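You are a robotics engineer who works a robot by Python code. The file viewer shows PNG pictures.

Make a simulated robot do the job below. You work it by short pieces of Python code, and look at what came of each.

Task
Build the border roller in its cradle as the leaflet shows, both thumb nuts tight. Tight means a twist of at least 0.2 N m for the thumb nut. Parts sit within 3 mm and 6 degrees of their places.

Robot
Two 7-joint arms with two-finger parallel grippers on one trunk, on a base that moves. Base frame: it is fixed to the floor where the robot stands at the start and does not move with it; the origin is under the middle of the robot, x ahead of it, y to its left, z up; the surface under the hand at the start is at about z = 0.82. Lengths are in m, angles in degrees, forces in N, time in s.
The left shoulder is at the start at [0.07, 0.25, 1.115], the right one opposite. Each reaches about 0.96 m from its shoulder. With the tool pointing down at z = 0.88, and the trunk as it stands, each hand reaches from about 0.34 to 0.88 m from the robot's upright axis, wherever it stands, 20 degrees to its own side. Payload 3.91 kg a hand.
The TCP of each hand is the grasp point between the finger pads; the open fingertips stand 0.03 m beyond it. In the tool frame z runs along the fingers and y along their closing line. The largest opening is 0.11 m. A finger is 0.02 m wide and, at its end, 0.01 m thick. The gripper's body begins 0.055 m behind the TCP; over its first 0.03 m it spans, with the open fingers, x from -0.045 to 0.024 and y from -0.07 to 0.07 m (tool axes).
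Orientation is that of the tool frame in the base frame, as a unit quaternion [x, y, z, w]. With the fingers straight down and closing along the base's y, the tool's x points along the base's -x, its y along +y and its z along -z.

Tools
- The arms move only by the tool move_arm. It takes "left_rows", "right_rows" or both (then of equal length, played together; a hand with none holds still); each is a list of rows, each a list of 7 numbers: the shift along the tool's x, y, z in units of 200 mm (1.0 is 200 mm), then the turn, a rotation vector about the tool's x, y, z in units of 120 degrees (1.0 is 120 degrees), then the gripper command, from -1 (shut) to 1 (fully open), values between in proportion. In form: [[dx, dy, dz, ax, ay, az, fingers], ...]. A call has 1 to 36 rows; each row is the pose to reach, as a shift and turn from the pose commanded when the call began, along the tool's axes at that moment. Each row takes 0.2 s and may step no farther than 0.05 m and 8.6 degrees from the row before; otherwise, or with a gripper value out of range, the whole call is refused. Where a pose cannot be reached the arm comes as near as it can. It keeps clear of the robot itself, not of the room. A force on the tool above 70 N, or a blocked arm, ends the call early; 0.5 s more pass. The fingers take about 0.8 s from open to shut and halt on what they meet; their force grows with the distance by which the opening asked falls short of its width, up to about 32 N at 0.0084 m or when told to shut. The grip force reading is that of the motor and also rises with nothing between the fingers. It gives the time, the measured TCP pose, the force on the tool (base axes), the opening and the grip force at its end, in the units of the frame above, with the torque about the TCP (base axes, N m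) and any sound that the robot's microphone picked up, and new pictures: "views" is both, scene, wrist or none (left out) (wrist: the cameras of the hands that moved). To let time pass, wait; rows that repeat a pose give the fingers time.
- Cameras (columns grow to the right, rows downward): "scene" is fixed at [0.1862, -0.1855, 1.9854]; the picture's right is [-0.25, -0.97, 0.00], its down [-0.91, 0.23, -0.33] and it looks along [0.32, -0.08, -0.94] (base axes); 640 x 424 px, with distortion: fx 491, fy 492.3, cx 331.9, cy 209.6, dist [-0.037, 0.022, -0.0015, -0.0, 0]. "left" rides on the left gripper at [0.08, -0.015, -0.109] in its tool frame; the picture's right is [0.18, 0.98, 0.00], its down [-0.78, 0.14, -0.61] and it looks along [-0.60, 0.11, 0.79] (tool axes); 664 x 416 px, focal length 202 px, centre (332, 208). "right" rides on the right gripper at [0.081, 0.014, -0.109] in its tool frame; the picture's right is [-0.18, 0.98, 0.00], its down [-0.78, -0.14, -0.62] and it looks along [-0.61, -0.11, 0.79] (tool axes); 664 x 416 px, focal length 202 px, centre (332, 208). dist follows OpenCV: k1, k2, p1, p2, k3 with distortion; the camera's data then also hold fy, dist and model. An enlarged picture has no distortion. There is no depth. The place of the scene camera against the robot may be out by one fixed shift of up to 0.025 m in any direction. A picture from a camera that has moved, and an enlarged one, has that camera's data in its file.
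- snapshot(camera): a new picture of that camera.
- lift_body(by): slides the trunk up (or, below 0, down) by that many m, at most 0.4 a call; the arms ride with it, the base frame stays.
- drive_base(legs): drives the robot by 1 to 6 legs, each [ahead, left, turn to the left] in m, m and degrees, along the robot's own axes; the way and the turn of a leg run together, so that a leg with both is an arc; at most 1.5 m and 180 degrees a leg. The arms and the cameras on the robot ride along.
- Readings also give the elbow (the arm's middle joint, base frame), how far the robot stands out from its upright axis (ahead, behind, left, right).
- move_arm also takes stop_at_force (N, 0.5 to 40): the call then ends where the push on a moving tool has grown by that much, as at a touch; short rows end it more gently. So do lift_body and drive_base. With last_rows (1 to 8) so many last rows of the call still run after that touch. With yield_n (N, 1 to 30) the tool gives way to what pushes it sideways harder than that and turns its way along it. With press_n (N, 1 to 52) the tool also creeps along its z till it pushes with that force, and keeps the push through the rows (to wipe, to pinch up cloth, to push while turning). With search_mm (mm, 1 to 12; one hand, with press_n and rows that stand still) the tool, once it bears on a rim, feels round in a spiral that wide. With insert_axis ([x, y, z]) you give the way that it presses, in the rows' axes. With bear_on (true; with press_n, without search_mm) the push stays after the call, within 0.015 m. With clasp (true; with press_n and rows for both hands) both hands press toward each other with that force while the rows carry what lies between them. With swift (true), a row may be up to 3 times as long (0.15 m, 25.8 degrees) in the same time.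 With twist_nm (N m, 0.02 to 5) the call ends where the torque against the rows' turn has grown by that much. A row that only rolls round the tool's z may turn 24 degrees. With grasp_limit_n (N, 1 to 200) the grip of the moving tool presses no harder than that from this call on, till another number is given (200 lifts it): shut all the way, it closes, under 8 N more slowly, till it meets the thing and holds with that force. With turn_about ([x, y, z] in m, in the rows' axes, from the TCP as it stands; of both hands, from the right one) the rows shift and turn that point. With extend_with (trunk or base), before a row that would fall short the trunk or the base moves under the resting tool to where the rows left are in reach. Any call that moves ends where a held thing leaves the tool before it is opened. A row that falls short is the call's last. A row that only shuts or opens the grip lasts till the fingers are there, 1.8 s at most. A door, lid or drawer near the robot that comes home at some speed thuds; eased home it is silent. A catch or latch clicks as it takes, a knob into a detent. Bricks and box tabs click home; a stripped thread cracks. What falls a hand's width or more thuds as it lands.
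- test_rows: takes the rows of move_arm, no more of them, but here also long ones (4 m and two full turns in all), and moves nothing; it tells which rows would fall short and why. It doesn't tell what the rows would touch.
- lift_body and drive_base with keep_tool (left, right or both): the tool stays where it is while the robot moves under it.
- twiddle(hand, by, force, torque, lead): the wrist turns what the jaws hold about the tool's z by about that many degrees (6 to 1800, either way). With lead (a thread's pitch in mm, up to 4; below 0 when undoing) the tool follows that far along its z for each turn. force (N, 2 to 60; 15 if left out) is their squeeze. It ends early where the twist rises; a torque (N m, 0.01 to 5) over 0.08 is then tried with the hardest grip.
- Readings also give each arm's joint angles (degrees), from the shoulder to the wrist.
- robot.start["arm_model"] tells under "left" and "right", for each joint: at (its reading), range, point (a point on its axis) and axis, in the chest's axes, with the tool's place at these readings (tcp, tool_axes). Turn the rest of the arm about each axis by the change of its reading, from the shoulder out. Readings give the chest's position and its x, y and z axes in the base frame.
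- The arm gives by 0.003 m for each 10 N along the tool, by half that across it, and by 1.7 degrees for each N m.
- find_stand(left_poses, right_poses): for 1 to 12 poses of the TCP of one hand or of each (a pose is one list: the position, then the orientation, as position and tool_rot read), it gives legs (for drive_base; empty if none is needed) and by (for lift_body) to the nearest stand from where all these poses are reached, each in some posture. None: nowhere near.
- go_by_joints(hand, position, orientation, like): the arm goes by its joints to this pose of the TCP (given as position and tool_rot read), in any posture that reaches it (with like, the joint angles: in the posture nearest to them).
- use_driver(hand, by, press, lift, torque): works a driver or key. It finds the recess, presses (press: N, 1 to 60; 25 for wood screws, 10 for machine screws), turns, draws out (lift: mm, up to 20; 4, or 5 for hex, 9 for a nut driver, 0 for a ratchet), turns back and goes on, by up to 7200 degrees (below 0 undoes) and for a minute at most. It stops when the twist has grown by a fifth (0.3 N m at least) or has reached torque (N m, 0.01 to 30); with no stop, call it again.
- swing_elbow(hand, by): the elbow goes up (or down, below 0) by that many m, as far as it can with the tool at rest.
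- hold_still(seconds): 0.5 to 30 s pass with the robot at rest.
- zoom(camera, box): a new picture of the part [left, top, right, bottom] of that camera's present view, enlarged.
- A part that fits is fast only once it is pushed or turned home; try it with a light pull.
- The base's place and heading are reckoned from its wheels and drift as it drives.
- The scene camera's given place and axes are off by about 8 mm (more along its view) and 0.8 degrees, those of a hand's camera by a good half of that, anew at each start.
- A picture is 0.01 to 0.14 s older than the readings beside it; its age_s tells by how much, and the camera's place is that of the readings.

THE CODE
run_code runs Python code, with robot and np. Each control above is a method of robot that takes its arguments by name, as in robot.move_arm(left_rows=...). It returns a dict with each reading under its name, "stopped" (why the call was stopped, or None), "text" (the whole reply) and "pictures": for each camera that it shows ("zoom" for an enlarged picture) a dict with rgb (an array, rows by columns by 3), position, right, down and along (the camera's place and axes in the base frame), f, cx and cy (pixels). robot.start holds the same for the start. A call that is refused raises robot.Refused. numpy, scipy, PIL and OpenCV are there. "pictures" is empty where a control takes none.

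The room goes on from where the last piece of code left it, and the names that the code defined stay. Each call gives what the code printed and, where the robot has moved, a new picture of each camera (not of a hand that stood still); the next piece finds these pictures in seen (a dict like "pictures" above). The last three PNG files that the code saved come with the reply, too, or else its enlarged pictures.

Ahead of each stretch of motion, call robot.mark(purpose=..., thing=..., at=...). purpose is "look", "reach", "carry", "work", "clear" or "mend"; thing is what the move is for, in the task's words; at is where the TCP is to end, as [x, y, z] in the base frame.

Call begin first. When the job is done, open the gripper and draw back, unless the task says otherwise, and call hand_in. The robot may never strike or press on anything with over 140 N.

Request:
begin()

```text
The code runs in /workdir/runs/start0.
time_s: 0.0
left_position: [0.5768, 0.0031, 1.1283]
left_tool_rot: [-0.001, 1.0, 0.002, 0.0]
left_contact_force: [1.3, 0.4, -0.3]
left_moment: [-0.03, 0.02, -0.01]
left_width: 0.1101
left_grip_force: 0.0
left_joint angles: [99.1, 14.1, -71.4, 84.6, -82.7, 111.3, -106.6]
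left_elbow: [0.462, 0.3274, 1.1853]
right_position: [0.3878, -0.4324, 1.145]
right_tool_rot: [0.0, 1.0, 0.0, -0.001]
right_contact_force: [-0.1, -0.3, -0.7]
right_moment: [0.01, 0.0, 0.0]
right_width: 0.1102
right_grip_force: 0.1
right_joint angles: [136.5, 81.1, -102.2, 119.2, -66.0, 115.4, -137.2]
right_elbow: [0.1316, -0.641, 1.1718]
trunk travel left (down, up): [-0.55, 0.39]
robot x, y, heading: [-0.0059, 0.0001, 0.3]
stands out: [0.627, 0.29, 0.405, 0.718]
chest position: [0.0044, -0.0014, 1.1138]
chest axes: [[1.0, 0.0, -0.0034], [0.0, 1.0, 0.0016], [0.0034, -0.0016, 1.0]]
at 0 s; pictures: scene, right, left
```

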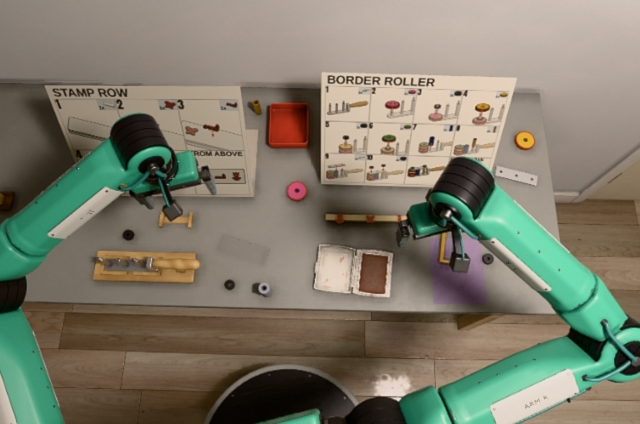

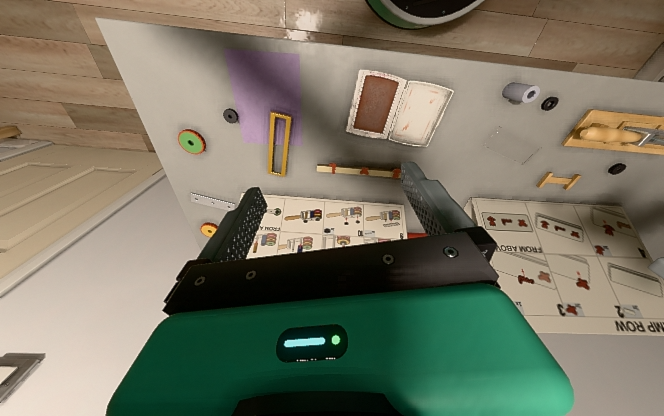

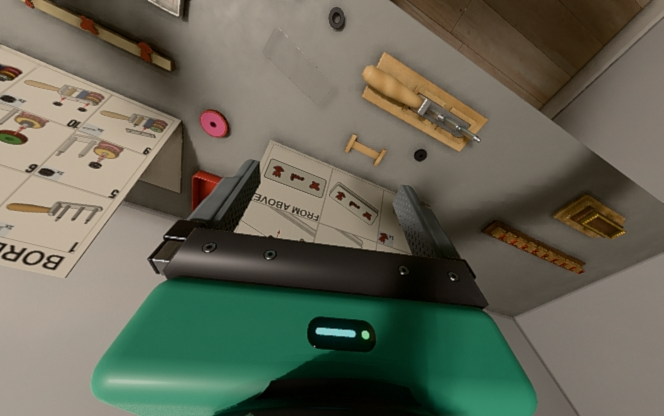

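```python
from PIL import Image
import json
def sv(p,name,scale=1):
    im=Image.fromarray(p['rgb'] if isinstance(p,dict) else p)
    if scale!=1: im=im.resize((int(im.width*scale),int(im.height*scale)),Image.LANCZOS)
    im.save(name)
print(robot.start.keys())
for k,v in robot.start['pictures'].items():
    print(k,{a:(b if a!='rgb' else b.shape) for a,b in v.items()})
z=robot.zoom(camera='scene',box=[315,65,525,195]); sv(z['pictures']['zoom'],'a.png',1.5)
print({a:(b if a!='rgb' else b.shape) for a,b in z['pictures']['zoom'].items()})
z=robot.zoom(camera='scene',box=[315,80,420,150]); sv(z['pictures']['zoom'],'b.png',1.5)
z=robot.zoom(camera='scene',box=[410,80,515,150]); sv(z['pictures']['zoom'],'c.png',1.5)
print(robot.start['arm_model'])
```

```text
dict_keys(['stopped', 'text', 'time_s', 'left_position', 'left_tool_rot', 'left_contact_force', 'left_moment', 'left_width', 'left_grip_force', 'left_joint angles', 'left_elbow', 'right_position', 'right_tool_rot', 'right_contact_force', 'right_moment', 'right_width', 'right_grip_force', 'right_joint angles', 'right_elbow', 'trunk travel left (down, up)', 'robot x, y, heading', 'stands out', 'chest position', 'chest axes', 'pictures', 'arm_model'])
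scene {'position': array([ 0.1862, -0.1855,  1.9854]), 'right': array([-0.249 , -0.9685,  0.    ]), 'down': array([-0.9126,  0.2347, -0.3347]), 'along': array([ 0.3241, -0.0833, -0.9423]), 'f': 491.0, 'cx': 331.9, 'cy': 209.6, 'fy': 492.3, 'dist': array([-0.037 ,  0.022 , -0.0015, -0.    ,  0.    ]), 'model': 'radial', 'age_s': 0.09, 'rgb': (424, 640, 3)}
right {'position': array([ 0.309 , -0.4171,  1.2532]), 'right': array([0.1787, 0.9839, 0.0017]), 'down': array([ 0.7771, -0.1422,  0.6131]), 'along': array([ 0.6035, -0.1082, -0.79  ]), 'f': 201.6, 'cx': 332.0, 'cy': 208.0, 'age_s': 0.026, 'rgb': (416, 664, 3)}
left {'position': array([ 0.4985, -0.0126,  1.2394]), 'right': array([-0.1793,  0.9838,  0.0016]), 'down': array([0.7753, 0.1403, 0.6158]), 'along': array([ 0.6056,  0.1117, -0.7879]), 'f': 201.6, 'cx': 332.0, 'cy': 208.0, 'age_s': 0.055, 'rgb': (416, 664, 3)}
{'position': array([ 0.1862, -0.1855,  1.9854]), 'right': array([-0.249 , -0.9685,  0.    ]), 'down': array([-0.9126,  0.2347, -0.3347]), 'along': array([ 0.3241, -0.0833, -0.9423]), 'f': 1486.9, 'cx': 51.2, 'cy': 452.7, 'age_s': 0.09, 'rgb': (422, 640, 3)}
{'left': {'at': [99.14, 14.07, -71.35, 84.63, -82.71, 111.35, -106.59], 'range': [[-66.0, 170.0], [-23.0, 147.0], [-147.0, 147.0], [2.0, 144.0], [-164.0, 164.0], [-115.0, 115.0], [-172.0, 172.0]], 'point': [[0.0662, 0.1762, 0.0003], [0.0662, 0.2518, 0.0002], [0.1811, 0.281, 0.019], [0.4526, 0.3308, 0.07], [0.5026, 0.2317, 0.116], [0.5691, 0.0074, 0.2085], [0.5694, 0.0073, 0.1535]], 'axis': [[0.0, -1.0, 0.0016], [-0.1623, 0.0016, 0.9867], [-0.9572, -0.2433, -0.157], [0.2304, -0.3117, -0.9218], [-0.2642, 0.8917, -0.3675], [0.9582, 0.286, 0.0052], [-0.0061, 0.0021, 1.0]], 'slides': [False, False, False, False, False, False, False], 'tcp': [0.5702, 0.007, 0.0185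], 'tool_axes': [[-1.0, -0.0005, -0.0061], [-0.0004, 1.0, -0.0021], [0.0061, -0.0021, -1.0]]}, 'right': {'at': [136.52, 81.08, -102.22, 119.21, -66.01, 115.37, -137.22], 'range': [[-66.0, 170.0], [-23.0, 147.0], [-147.0, 147.0], [2.0, 144.0], [-164.0, 164.0], [-115.0, 115.0], [-172.0, 172.0]], 'point': [[0.0662, -0.1726, 0.0008], [0.0662, -0.2482, 0.001], [0.079, -0.3667, 0.0147], [0.125, -0.6402, 0.0579], [0.2131, -0.5832, 0.1163], [0.3792, -0.4284, 0.2247], [0.3795, -0.4285, 0.1697]], 'axis': [[0.0, -1.0, 0.0016], [0.728, -0.0011, -0.6856], [0.1063, -0.9877, 0.1145], [-0.5682, 0.0342, 0.8222], [0.6604, 0.6151, 0.4308], [-0.6796, 0.7336, -0.0056], [0.0057, -0.0024, -1.0]], 'slides': [False, False, False, False, False, False, False], 'tcp': [0.3803, -0.4289, 0.0347], 'tool_axes': [[-1.0, -0.0006, -0.0057], [-0.0006, 1.0, -0.0024], [0.0057, -0.0024, -1.0]]}}
at 0 s; pictures: a.png, b.png, c.png
```

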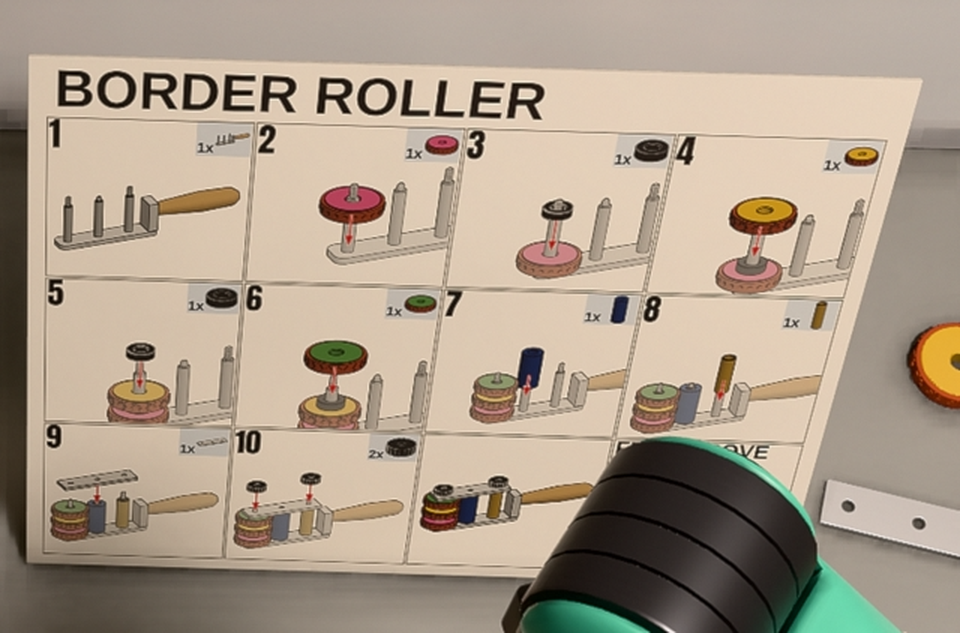

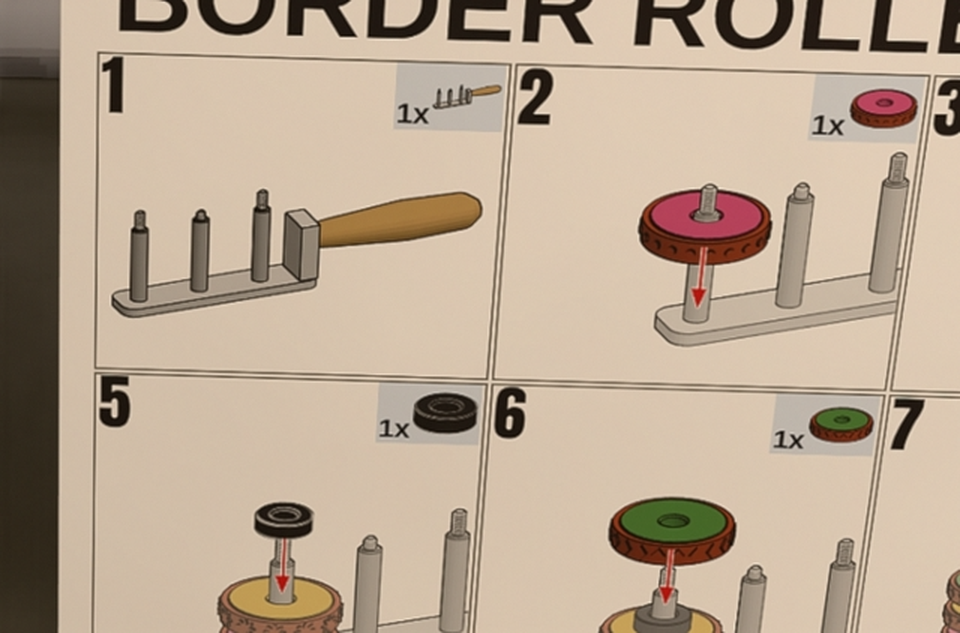

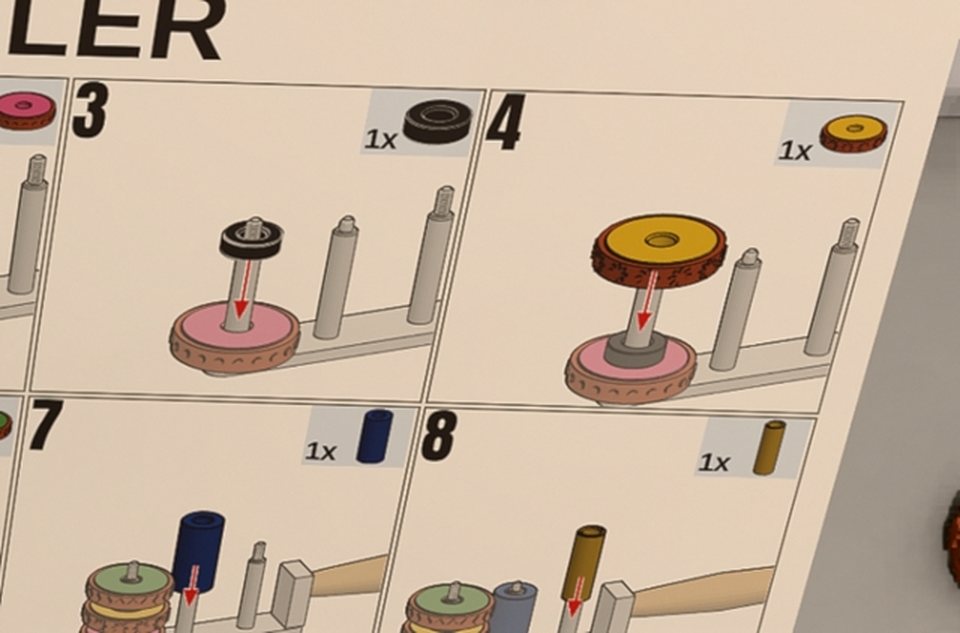

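```python
def zm(cam,box,name,scale=1.5):
    z=robot.zoom(camera=cam,box=box)['pictures']['zoom']; sv(z,name,scale); return z
zm('scene',[318,135,408,195],'a.png')
zm('scene',[395,125,485,185],'b.png')
Zc=zm('scene',[85,215,205,295],'c.png')
```

```text
at 0 s; pictures: a.png, b.png, c.png
```

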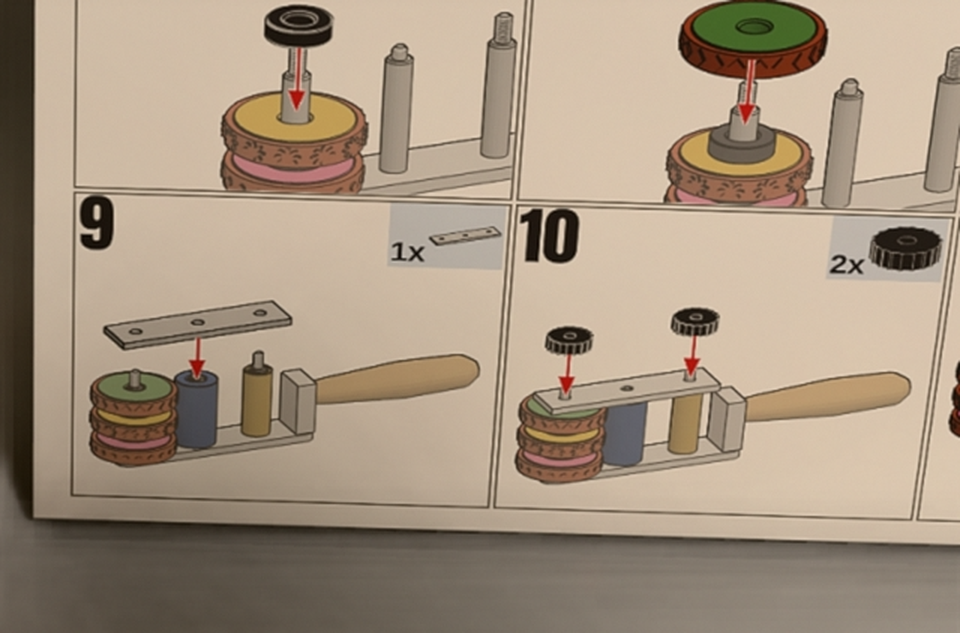

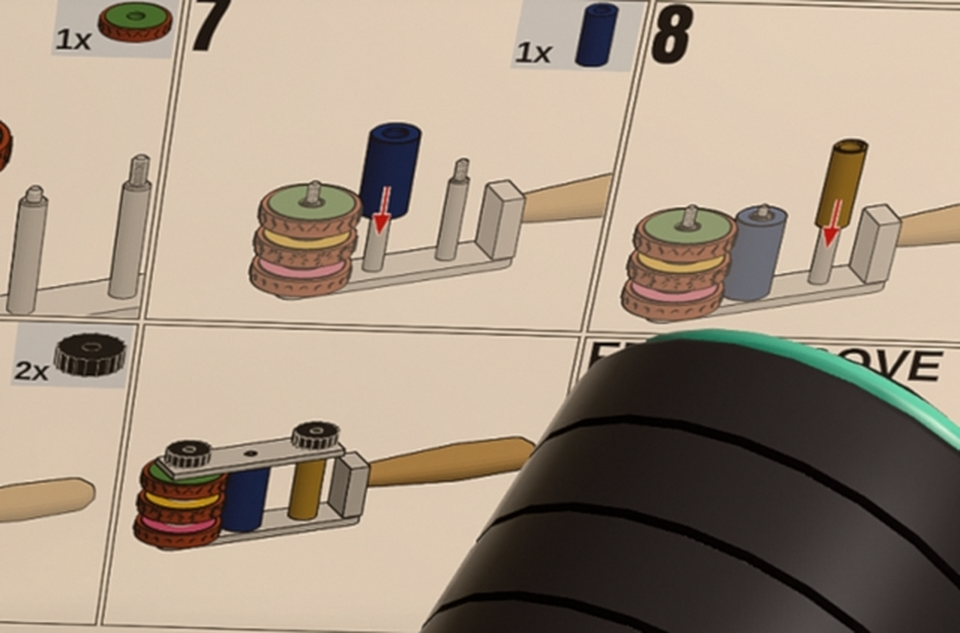

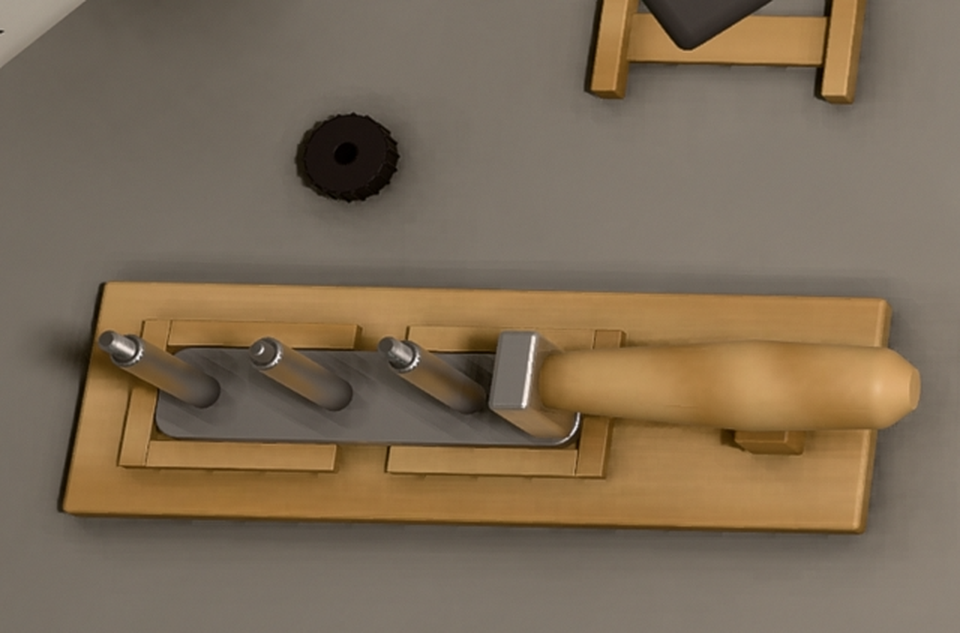

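```python
Z1=zm('scene',[205,245,295,305],'a.png')
Z2=zm('scene',[225,85,345,205],'b.png')
Z3=zm('scene',[460,115,580,275],'c.png')
```

```text
at 0 s; pictures: a.png, b.png, c.png
```

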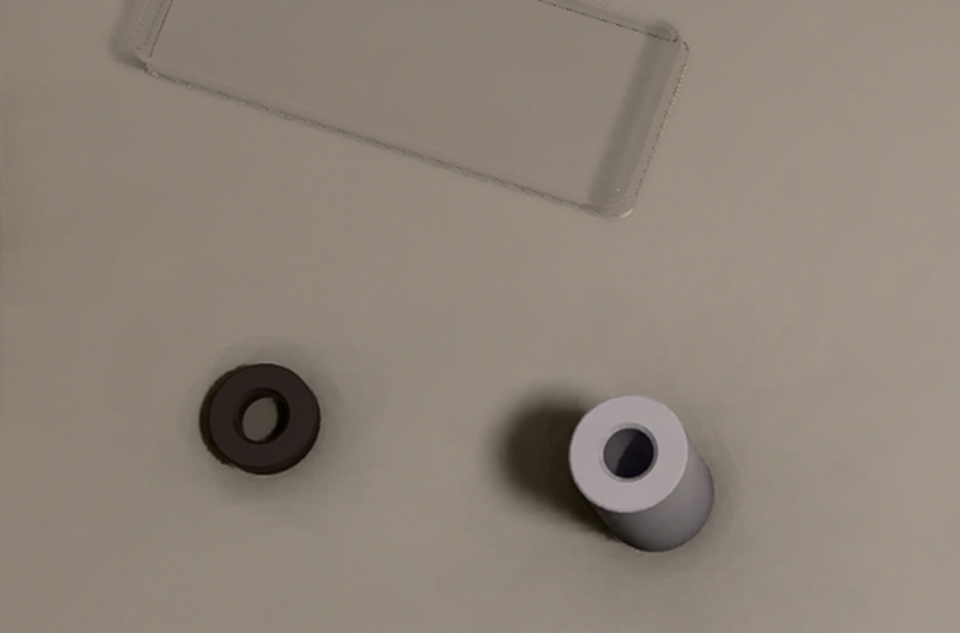

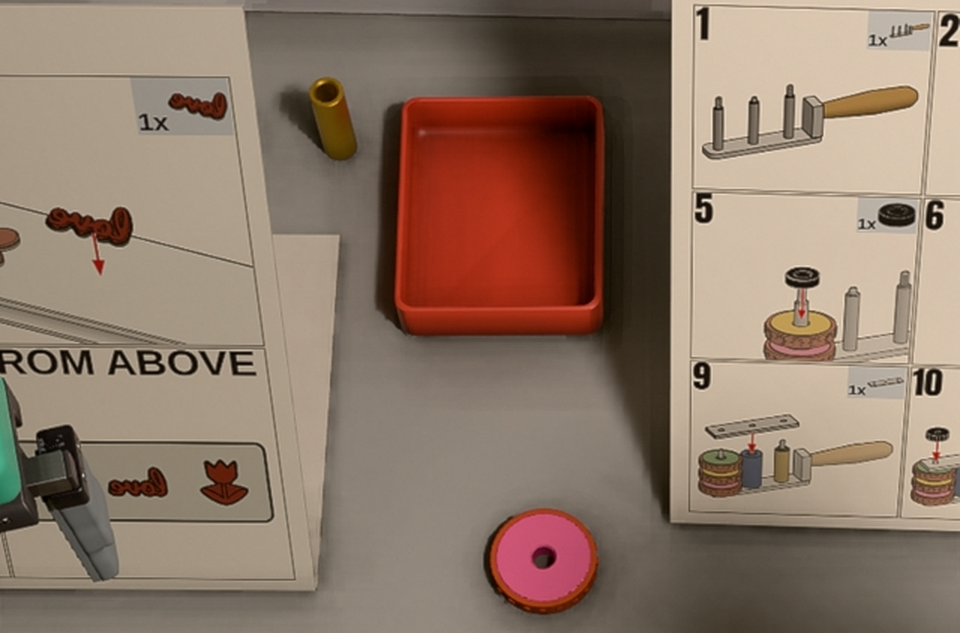

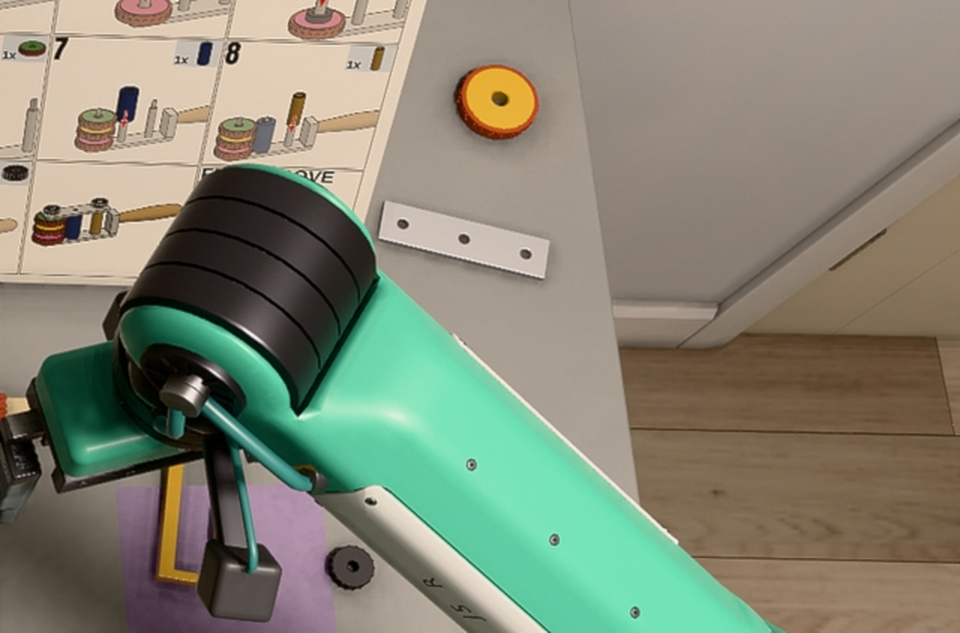

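```python
R1=zm('right',[150,60,330,250],'a.png')
R2=zm('right',[470,60,664,200],'b.png')
L1=zm('left',[300,0,664,290],'c.png')
```

```text
at 0 s; pictures: a.png, b.png, c.png
```

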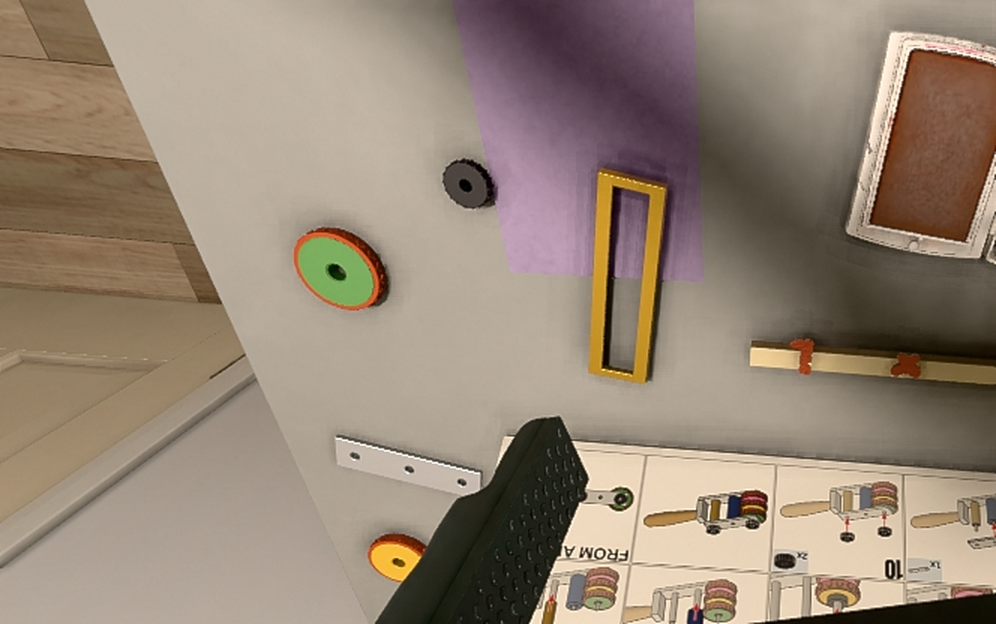

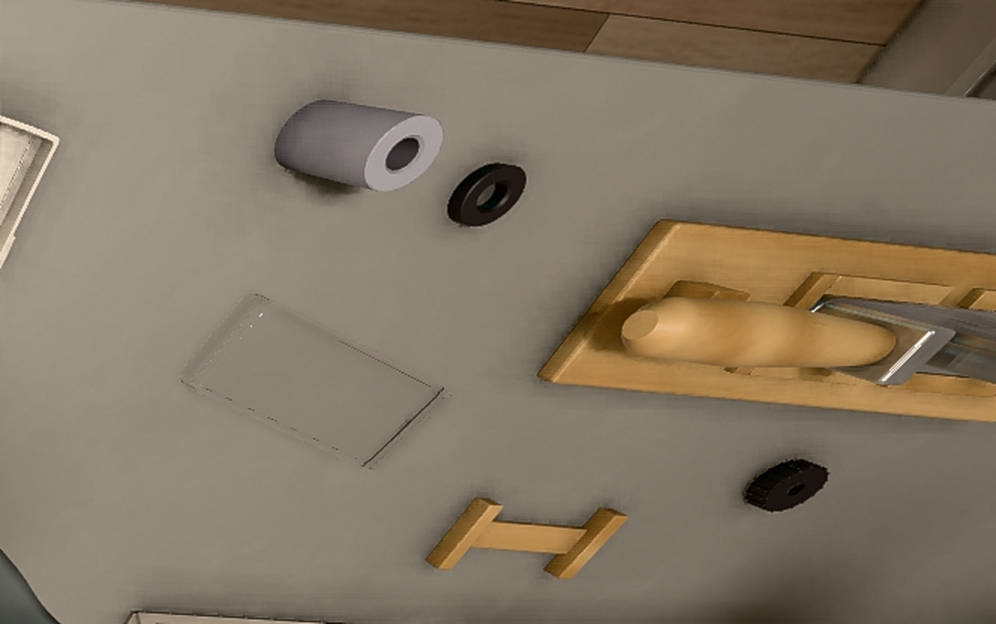

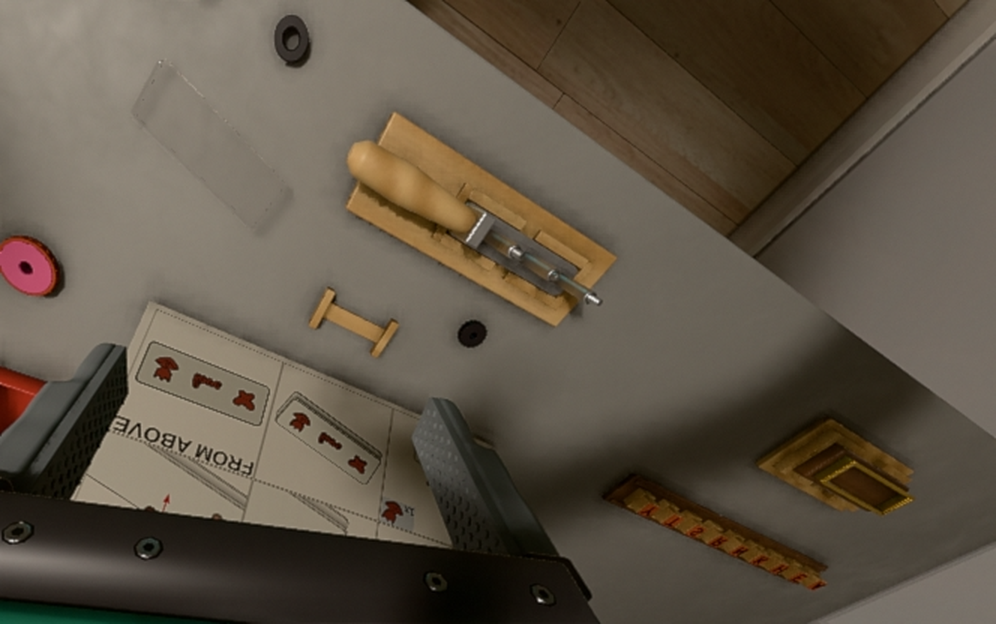

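```python
zm('scene',[0,70,200,250],'a.png')
zm('scene',[290,180,560,330],'b.png')
zm('left',[0,0,300,280],'c.png')
```

```text
at 0 s; pictures: a.png, b.png, c.png
```

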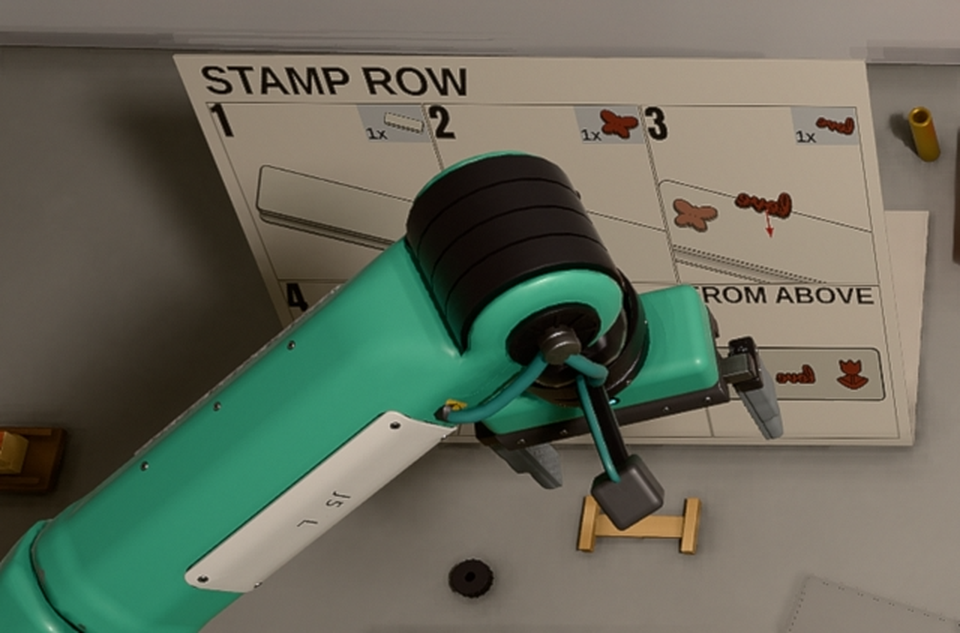

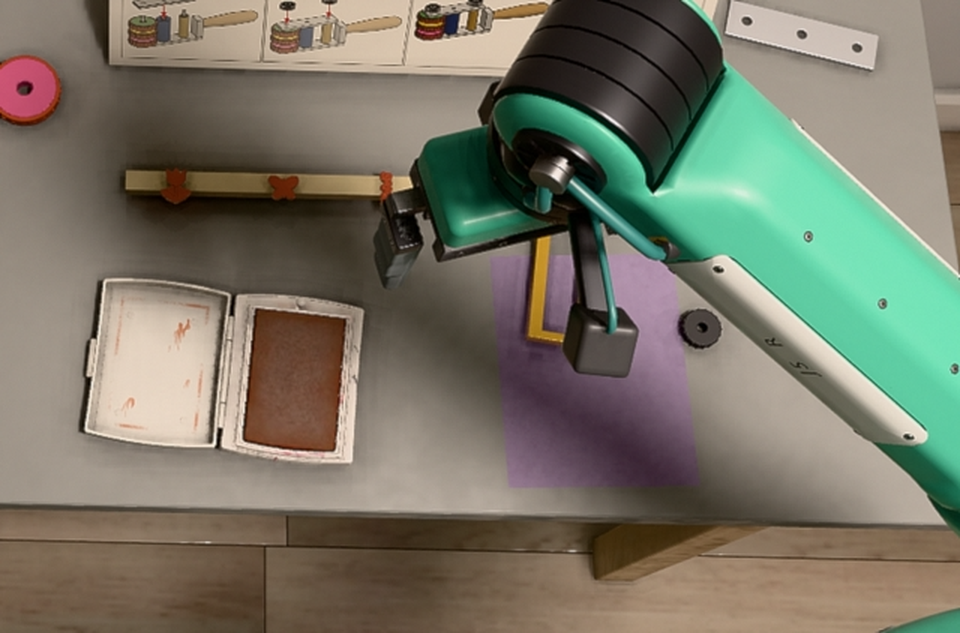

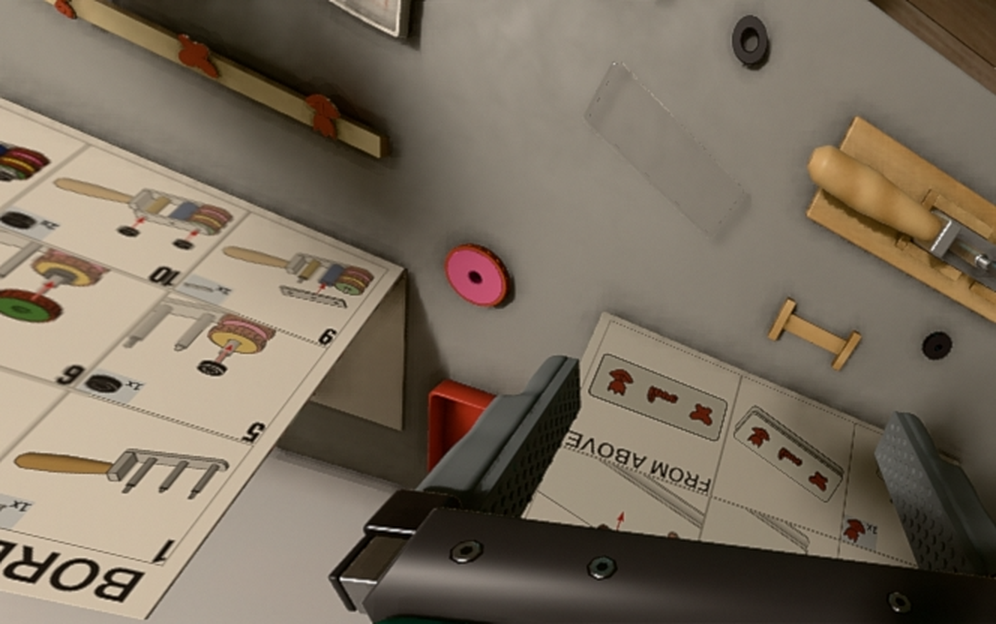

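```python
import cv2
from scipy.spatial.transform import Rotation as Rot, Slerp
np.set_printoptions(precision=4,suppress=True,linewidth=150)
S0=robot.start['pictures']
def ray(p,u,v):
    f=p['f']; fy=p.get('fy',f)
    if 'dist' in p and p['dist'] is not None:
        K=np.array([[f,0,p['cx']],[0,fy,p['cy']],[0,0,1.]])
        x,y=cv2.undistortPoints(np.array([[[u,v]]],float),K,np.array(p['dist'],float))[0,0]
    else:
        x,y=(u-p['cx'])/f,(v-p['cy'])/fy
    d=np.array(p['along'])+x*np.array(p['right'])+y*np.array(p['down'])
    return np.array(p['position'],float),d/np.linalg.norm(d)
def onz(p,u,v,z,s=1.0):
    o,d=ray(p,(u+0.5)/s-0.5,(v+0.5)/s-0.5); return o+d*(z-o[2])/d[2]
def proj(p,X):
    X=np.atleast_2d(X)-np.array(p['position'])
    c=np.stack([X@np.array(p['right']),X@np.array(p['down']),X@np.array(p['along'])],1)
    x=c[:,0]/c[:,2]; y=c[:,1]/c[:,2]
    if 'dist' in p and p['dist'] is not None:
        k1,k2,p1,p2,k3=p['dist']; r2=x*x+y*y; g=1+k1*r2+k2*r2*r2+k3*r2**3
        x,y=x*g+2*p1*x*y+p2*(r2+2*x*x), y*g+p1*(r2+2*y*y)+2*p2*x*y
    return np.stack([x*p['f']+p['cx'],y*p.get('fy',p['f'])+p['cy']],1)
def tri(obs):
    A=np.zeros((3,3));b=np.zeros(3);rs=[]
    for p,u,v,s in obs:
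        o,d=ray(p,(u+0.5)/s-0.5,(v+0.5)/s-0.5); M=np.eye(3)-np.outer(d,d);A+=M;b+=M@o;rs.append((o,M))
    X=np.linalg.solve(A,b); return X,[round(float(np.linalg.norm(M@(X-o))),4) for o,M in rs]
def ortho(p,z,x0,x1,y0,y1,res):
    xs=np.arange(x1,x0,-res); ys=np.arange(y1,y0,-res)
    XX,YY=np.meshgrid(xs,ys,indexing='ij')
    P=np.stack([XX.ravel(),YY.ravel(),np.full(XX.size,z)],1)
    uv=proj(p,P); front=((P-p['position'])@p['along'])>0.01; uv[~front]=-10
    return cv2.remap(p['rgb'],uv[:,0].reshape(XX.shape).astype(np.float32),uv[:,1].reshape(XX.shape).astype(np.float32),cv2.INTER_CUBIC)
for c,n in zip(['scene','left','right'],'abc'):
    im=ortho(S0[c],0.82,0.0,1.1,-0.9,0.9,0.0015).copy()
    for x in np.arange(0.1,1.1,0.1):
        r=int((1.1-x)/0.0015); cv2.line(im,(0,r),(12,r),(255,255,0),1); cv2.putText(im,'%.1f'%x,(14,r+4),0,0.4,(255,255,0))
    for y in np.arange(-0.8,0.9,0.1):
        r=int((0.9-y)/0.0015); cv2.line(im,(r,0),(r,12),(255,255,0),1); cv2.putText(im,'%.1f'%y,(r-12,24),0,0.4,(255,255,0))
    sv(im,n+'.png')
print('nutL',tri([(Zc,346,152,1.5),(L1,472,333,1.5),(R2,795,489,1.5)]))
print('spacer',tri([(Z1,262,416,1.5),(L1,290,38,1.5),(R2,490,194,1.5)]))
print('post1',tri([(Zc,107,338,1.5),(L1,599,301,1.5)]))
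print('roll',tri([(Z1,628,453,1.5),(R2,403,153,1.5)]))
print('nutR',tri([(Z3,352,566,1.5),(R1,465,185,1.5)]))
print('yellow',tri([(Z3,500,98,1.5),(R1,398,562,1.5)]))
print('plate',tri([(Z3,464,239,1.5),(R1,409,469,1.5)]))
print('pink',tri([(Z2,544,558,1.5),(L1,26,267,1.5)]))
print('brass',onz(Z2,340,145,0.82,1.5), 'green',onz(R1,337,272,0.83,1.5))
```

```text
nutL (array([0.6472, 0.2158, 0.8187]), [0.0051, 0.0067, 0.0025])
spacer (array([ 0.4621, -0.0096,  0.8207]), [0.0066, 0.0051, 0.0034])
post1 (array([0.5782, 0.2667, 0.8892]), [0.0054, 0.0054])
roll (array([ 0.4287, -0.085 ,  0.8536]), [0.0005, 0.0005])
nutR (array([ 0.3608, -0.5999,  0.8916]), [0.0021, 0.0021])
yellow (array([ 0.6377, -0.8222,  0.8482]), [0.001, 0.001])
plate (array([ 0.5496, -0.7619,  0.8472]), [0.0005, 0.0005])
pink (array([ 0.6485, -0.2141,  0.8407]), [0.0019, 0.0019])
brass [ 0.9072 -0.1649  0.82  ] green [ 0.4061 -0.7382  0.83  ]
at 0 s; pictures: a.png, b.png, c.png
```

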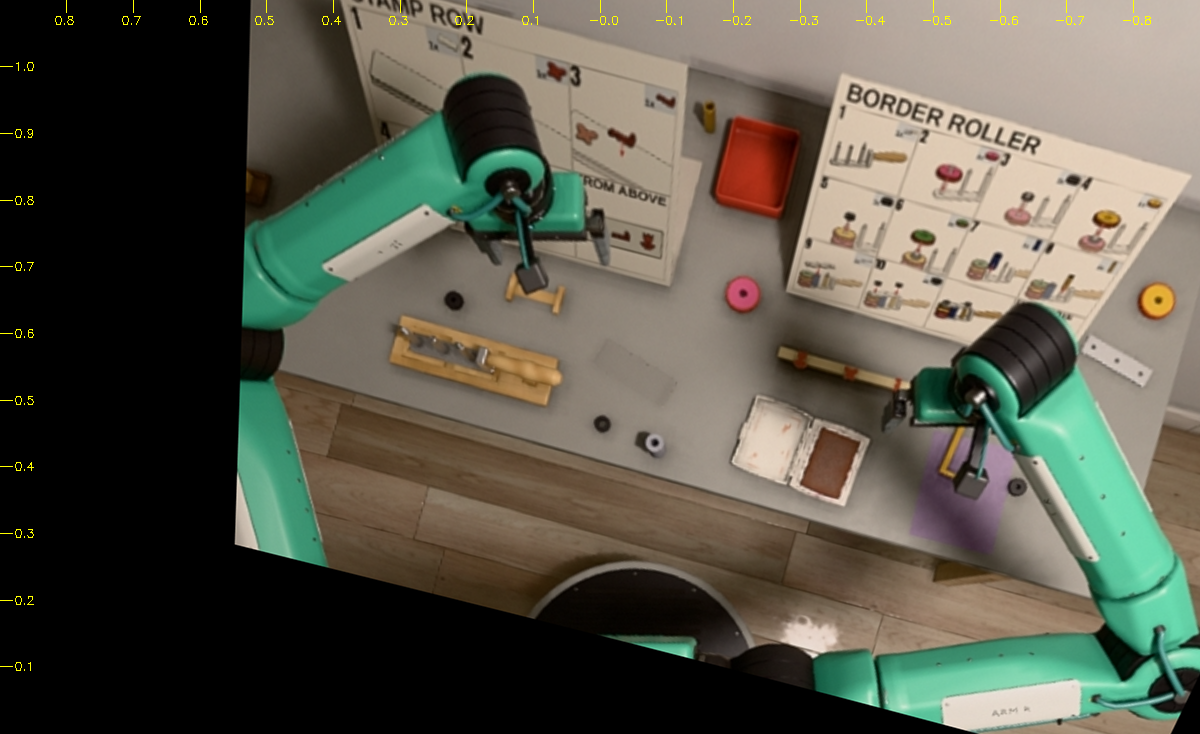

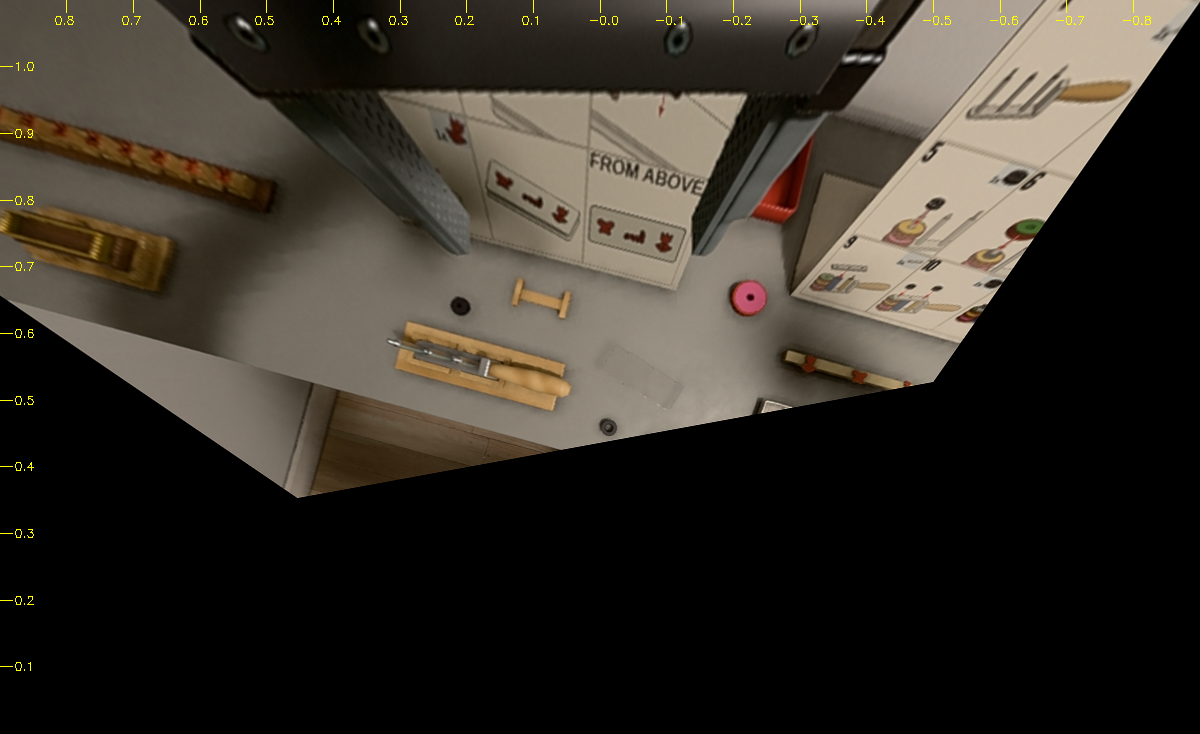

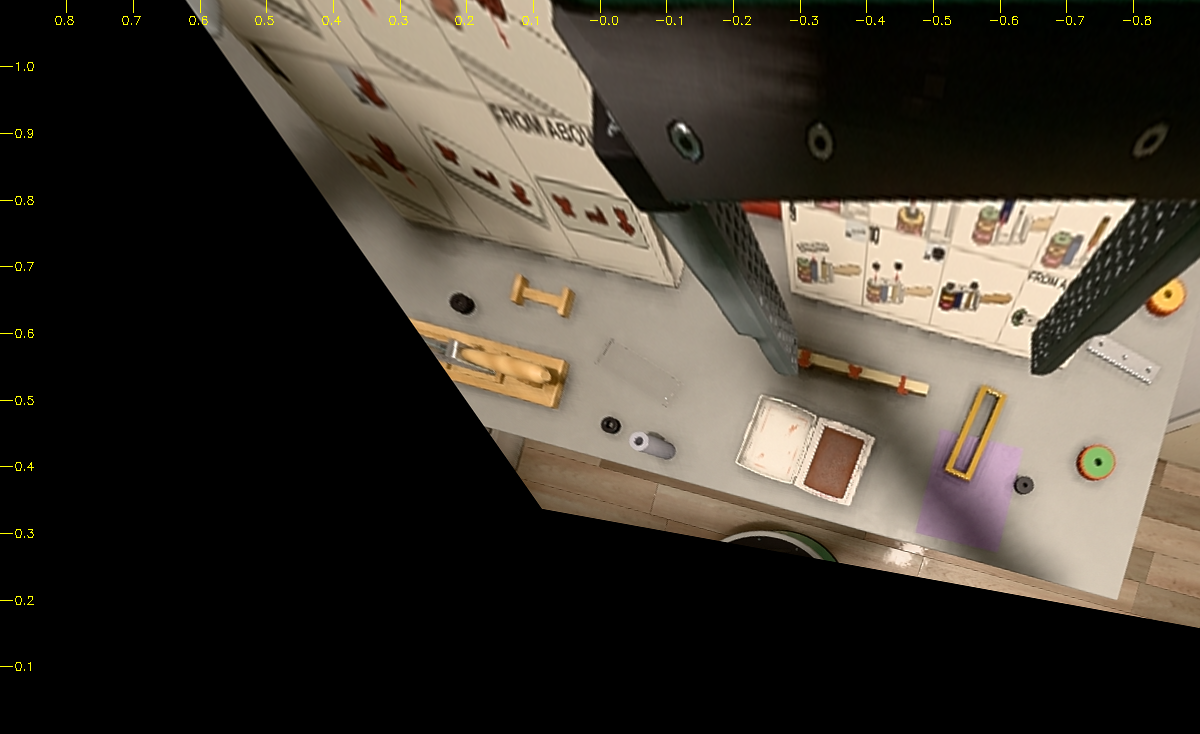

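```python
A1=zm('left',[0,100,210,290],'a.png')
A2=zm('right',[440,180,664,350],'b.png')
A3=zm('scene',[215,60,345,150],'c.png')
```

```text
at 0 s; pictures: a.png, b.png, c.png
```

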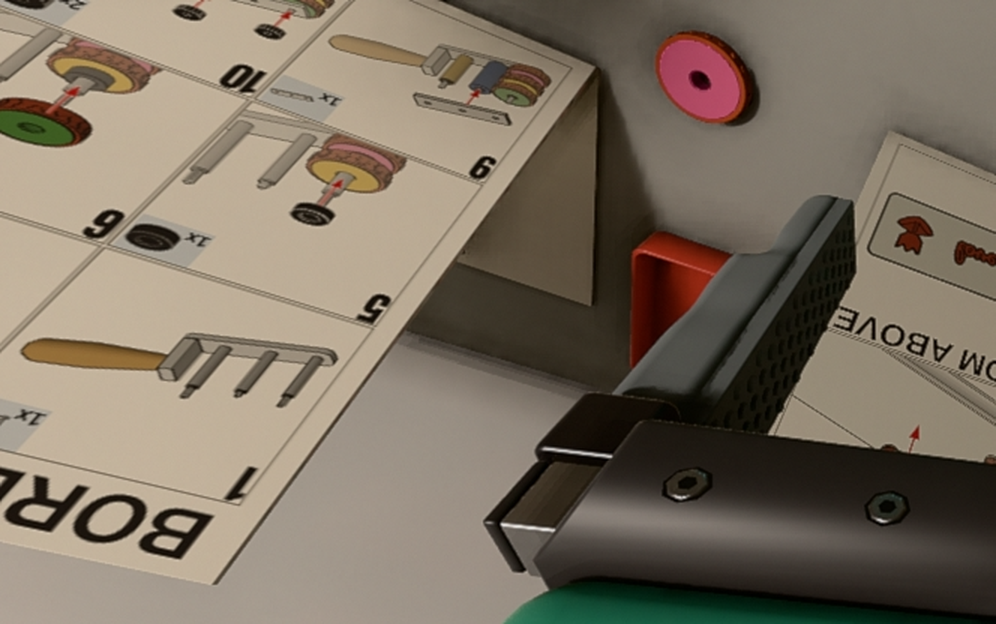

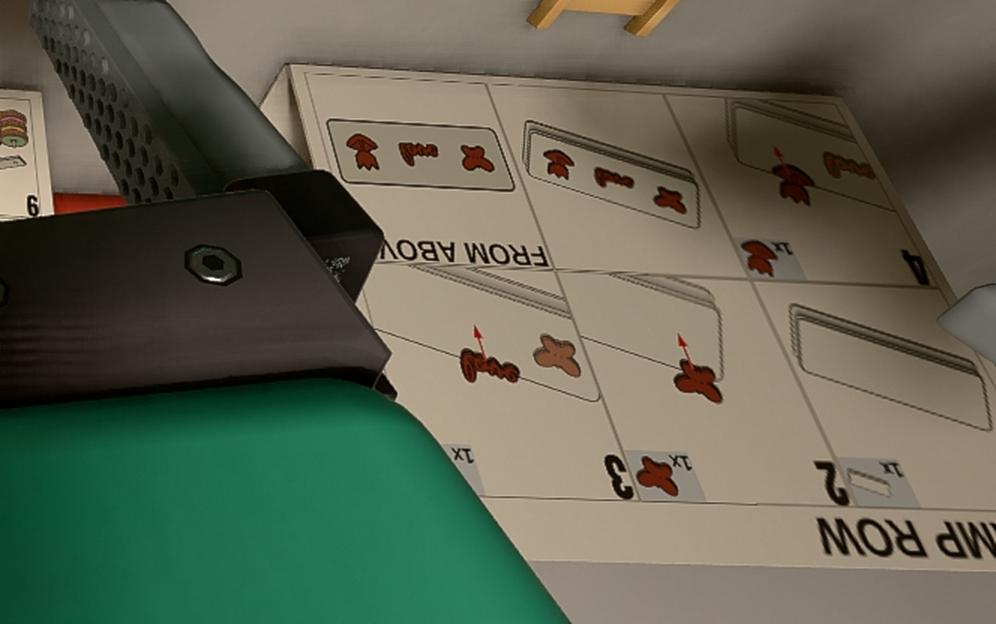

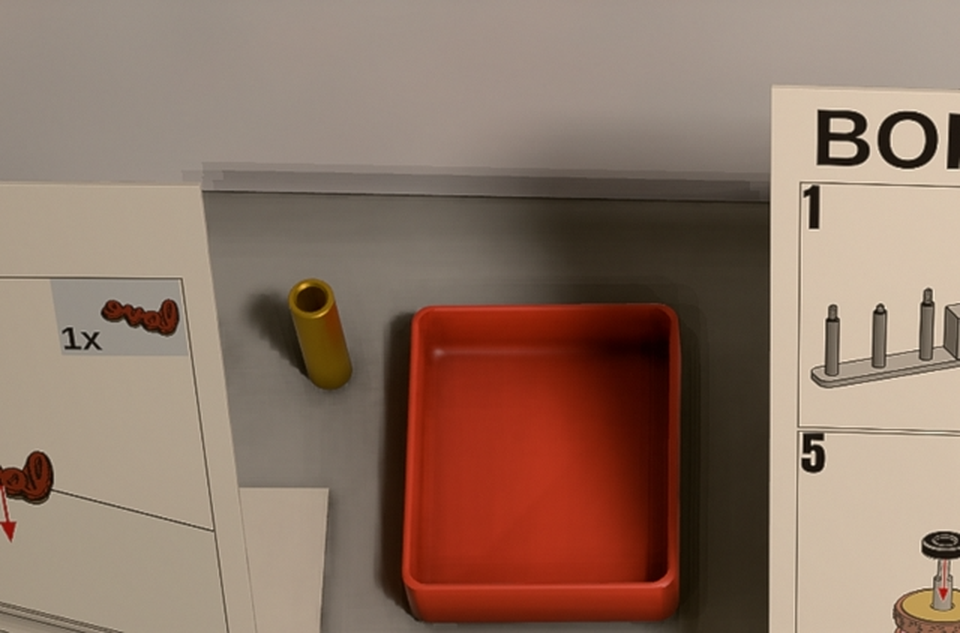

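```python
from scipy.optimize import least_squares
OBS=[]   # (pic, cam, stand, name, u, v, sigma)
def ob(p,cam,stand,pts,s=1.5,sig=1.5):
    for n,(u,v) in pts.items(): OBS.append((p,cam,stand,n,(u+0.5)/s-0.5,(v+0.5)/s-0.5,sig))
ob(Z2,'scene',0,dict(pink=(544,558),lR_BL=(671,522),lL_BR=(315,590)))
ob(A3,'scene',0,dict(lR_TL=(772,86)))
ob(Zc,'scene',0,dict(nutL=(346,152),p1=(107,338),cNH=(862,529),cNP=(64,511),cFP=(106,283),cFH=(886,299),hend=(912,386)))
ob(Z1,'scene',0,dict(sp1=(264,415),roll=(628,453)))
ob(Z3,'scene',0,dict(nutR=(352,566),yellow=(500,98),pl_m=(464,239),pl_r=(526,254),pl_l=(402,224)))
ob(A1,'left',0,dict(pink=(700,80),lR_TL=(217,584),lR_BL=(598,68),lL_BR=(892,130)))
ob(L1,'left',0,dict(nutL=(472,333),p1=(599,301),sp1=(290,38),cNH=(394,113),cNP=(616,258),cFP=(557,326),cFH=(347,206)))
ob(A2,'right',0,dict(lR_BL=(41,91),lL_BR=(289,64)))
ob(R2,'right',0,dict(nutL=(797,489),sp1=(491,194),roll=(403,153),cNH=(668,221),cFH=(541,376),hend=(643,322)))
ob(R1,'right',0,dict(nutR=(465,185),yellow=(398,562),pl_m=(409,469),pl_r=(355,456),pl_l=(462,482)))
CAL={'scene':np.zeros(6),'left':np.zeros(6),'right':np.zeros(6)}
ODO={0:np.zeros(3)}
def cor(p,cam,stand=0,cal=None,odo=None):
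    cal=cal or CAL; odo=odo or ODO
    R=np.stack([p['right'],p['down'],p['along']],1); U,_,Vt=np.linalg.svd(R); R=U@Vt
    c=cal[cam]; q=dict(p)
    pos=np.array(p['position'])+R@c[:3]; R=R@Rot.from_rotvec(c[3:]).as_matrix()
    q['position']=pos;q['right']=R[:,0];q['down']=R[:,1];q['along']=R[:,2]
    return q
def BA0():
    names=sorted({o[3] for o in OBS})
    X0=np.array([tri([(o[0],o[4],o[5],1) for o in OBS if o[3]==n])[0] for n in names])
    def f(x):
        cal={'scene':x[:6],'left':x[6:12],'right':x[12:18]}; X=x[18:].reshape(-1,3); r=[]
        for p,cam,st,n,u,v,sg in OBS:
            r+=list((proj(cor(p,cam,0,cal),X[names.index(n)])[0]-[u,v])/sg)
        r+=list(x[:3]/0.015)+list(x[3:6]/0.01)+list(x[6:9]/0.003)+list(x[9:12]/0.005)+list(x[12:15]/0.003)+list(x[15:18]/0.005)
        return np.array(r)
    s=least_squares(f,np.r_[np.zeros(18),X0.ravel()])
    CAL.update({'scene':s.x[:6],'left':s.x[6:12],'right':s.x[12:18]})
    print(s.cost,CAL)
    return dict(zip(names,s.x[18:].reshape(-1,3)))
P0=BA0()
TH=np.radians(-14.4); U=np.array([np.cos(TH),np.sin(TH),0]); V=np.array([-np.sin(TH),np.cos(TH),0])
def uv(X): return np.array([X@U,X@V,X[2]])
for n,X in P0.items(): print(n,X,uv(X))
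a3=cor(A3,'scene')
for n,(u,v,z) in dict(brass=(329,369,0.815),brasstop=(311,298,0.87),wall1=(204,191,0.815),wall2=(768,203,0.815),lL_TR=(202,186,1.0),lL_baseR=(328,489,0.815),trayTL=(413,308,0.855),trayBL=(403,585,0.855),trayTR=(678,305,0.855)).items(): print(n,uv(onz(a3,u,v,z,1.5)))
sc=cor(S0['scene'],'scene')
for u,v in [(30,302),(300,308),(555,314),(540,93)]: print(uv(onz(sc,u,v,0.815)))
```

```text
4.560130045328155 {'scene': array([ 0.0069,  0.0034,  0.0055,  0.0027,  0.0001, -0.0076]), 'left': array([-0.0002,  0.0013,  0.0003, -0.0009, -0.0023, -0.0005]), 'right': array([ 0.0001, -0.0011, -0.0004,  0.0027,  0.0012,  0.0004])}
cFH [0.5566 0.0541 0.8175] [0.5256 0.1908 0.8175]
cFP [0.6165 0.2834 0.8287] [0.5266 0.4279 0.8287]
cNH [0.4872 0.0718 0.8192] [0.454  0.1907 0.8192]
cNP [0.5502 0.3046 0.8221] [0.4572 0.4318 0.8221]
hend [0.5155 0.0422 0.8576] [0.4888 0.1691 0.8576]
lL_BR [ 0.6669 -0.1112  0.8203] [0.6736 0.0581 0.8203]
lR_BL [ 0.66   -0.2847  0.8205] [ 0.71   -0.1116  0.8205]
lR_TL [ 0.8051 -0.326   1.0823] [ 0.8608 -0.1156  1.0823]
nutL [0.642  0.2084 0.8256] [0.57   0.3615 0.8256]
nutR [ 0.3698 -0.6296  0.8309] [ 0.5148 -0.5179  0.8309]
p1 [0.5736 0.2558 0.8982] [0.492  0.3904 0.8982]
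pink [ 0.6532 -0.2212  0.8285] [ 0.6876 -0.0518  0.8285]
pl_l [ 0.5786 -0.7424  0.8263] [ 0.745  -0.5752  0.8263]
pl_m [ 0.559  -0.7778  0.8261] [ 0.7348 -0.6144  0.8261]
pl_r [ 0.5396 -0.8131  0.8257] [ 0.7249 -0.6534  0.8257]
roll [ 0.4228 -0.0949  0.8664] [0.4331 0.0132 0.8664]
sp1 [ 0.4605 -0.0131  0.8217] [0.4493 0.1018 0.8217]
yellow [ 0.6467 -0.8354  0.8326] [ 0.8341 -0.6483  0.8326]
brass [0.9201 0.061  0.815 ]
brasstop [0.9173 0.0598 0.87  ]
wall1 [0.9998 0.1147 0.815 ]
wall2 [ 0.9962 -0.1073  0.815 ]
lL_TR [0.8786 0.075  1.    ]
lL_baseR [0.8679 0.0584 0.815 ]
trayTL [0.9226 0.0241 0.855 ]
trayBL [0.8067 0.022  0.855 ]
trayTR [ 0.9248 -0.0753  0.855 ]
[0.4025 0.5773 0.815 ]
[ 0.396 -0.067  0.815]
[ 0.3844 -0.6692  0.815 ]
[ 0.9889 -0.7158  0.815 ]
at 0 s; pictures: none, as the robot has not moved
```

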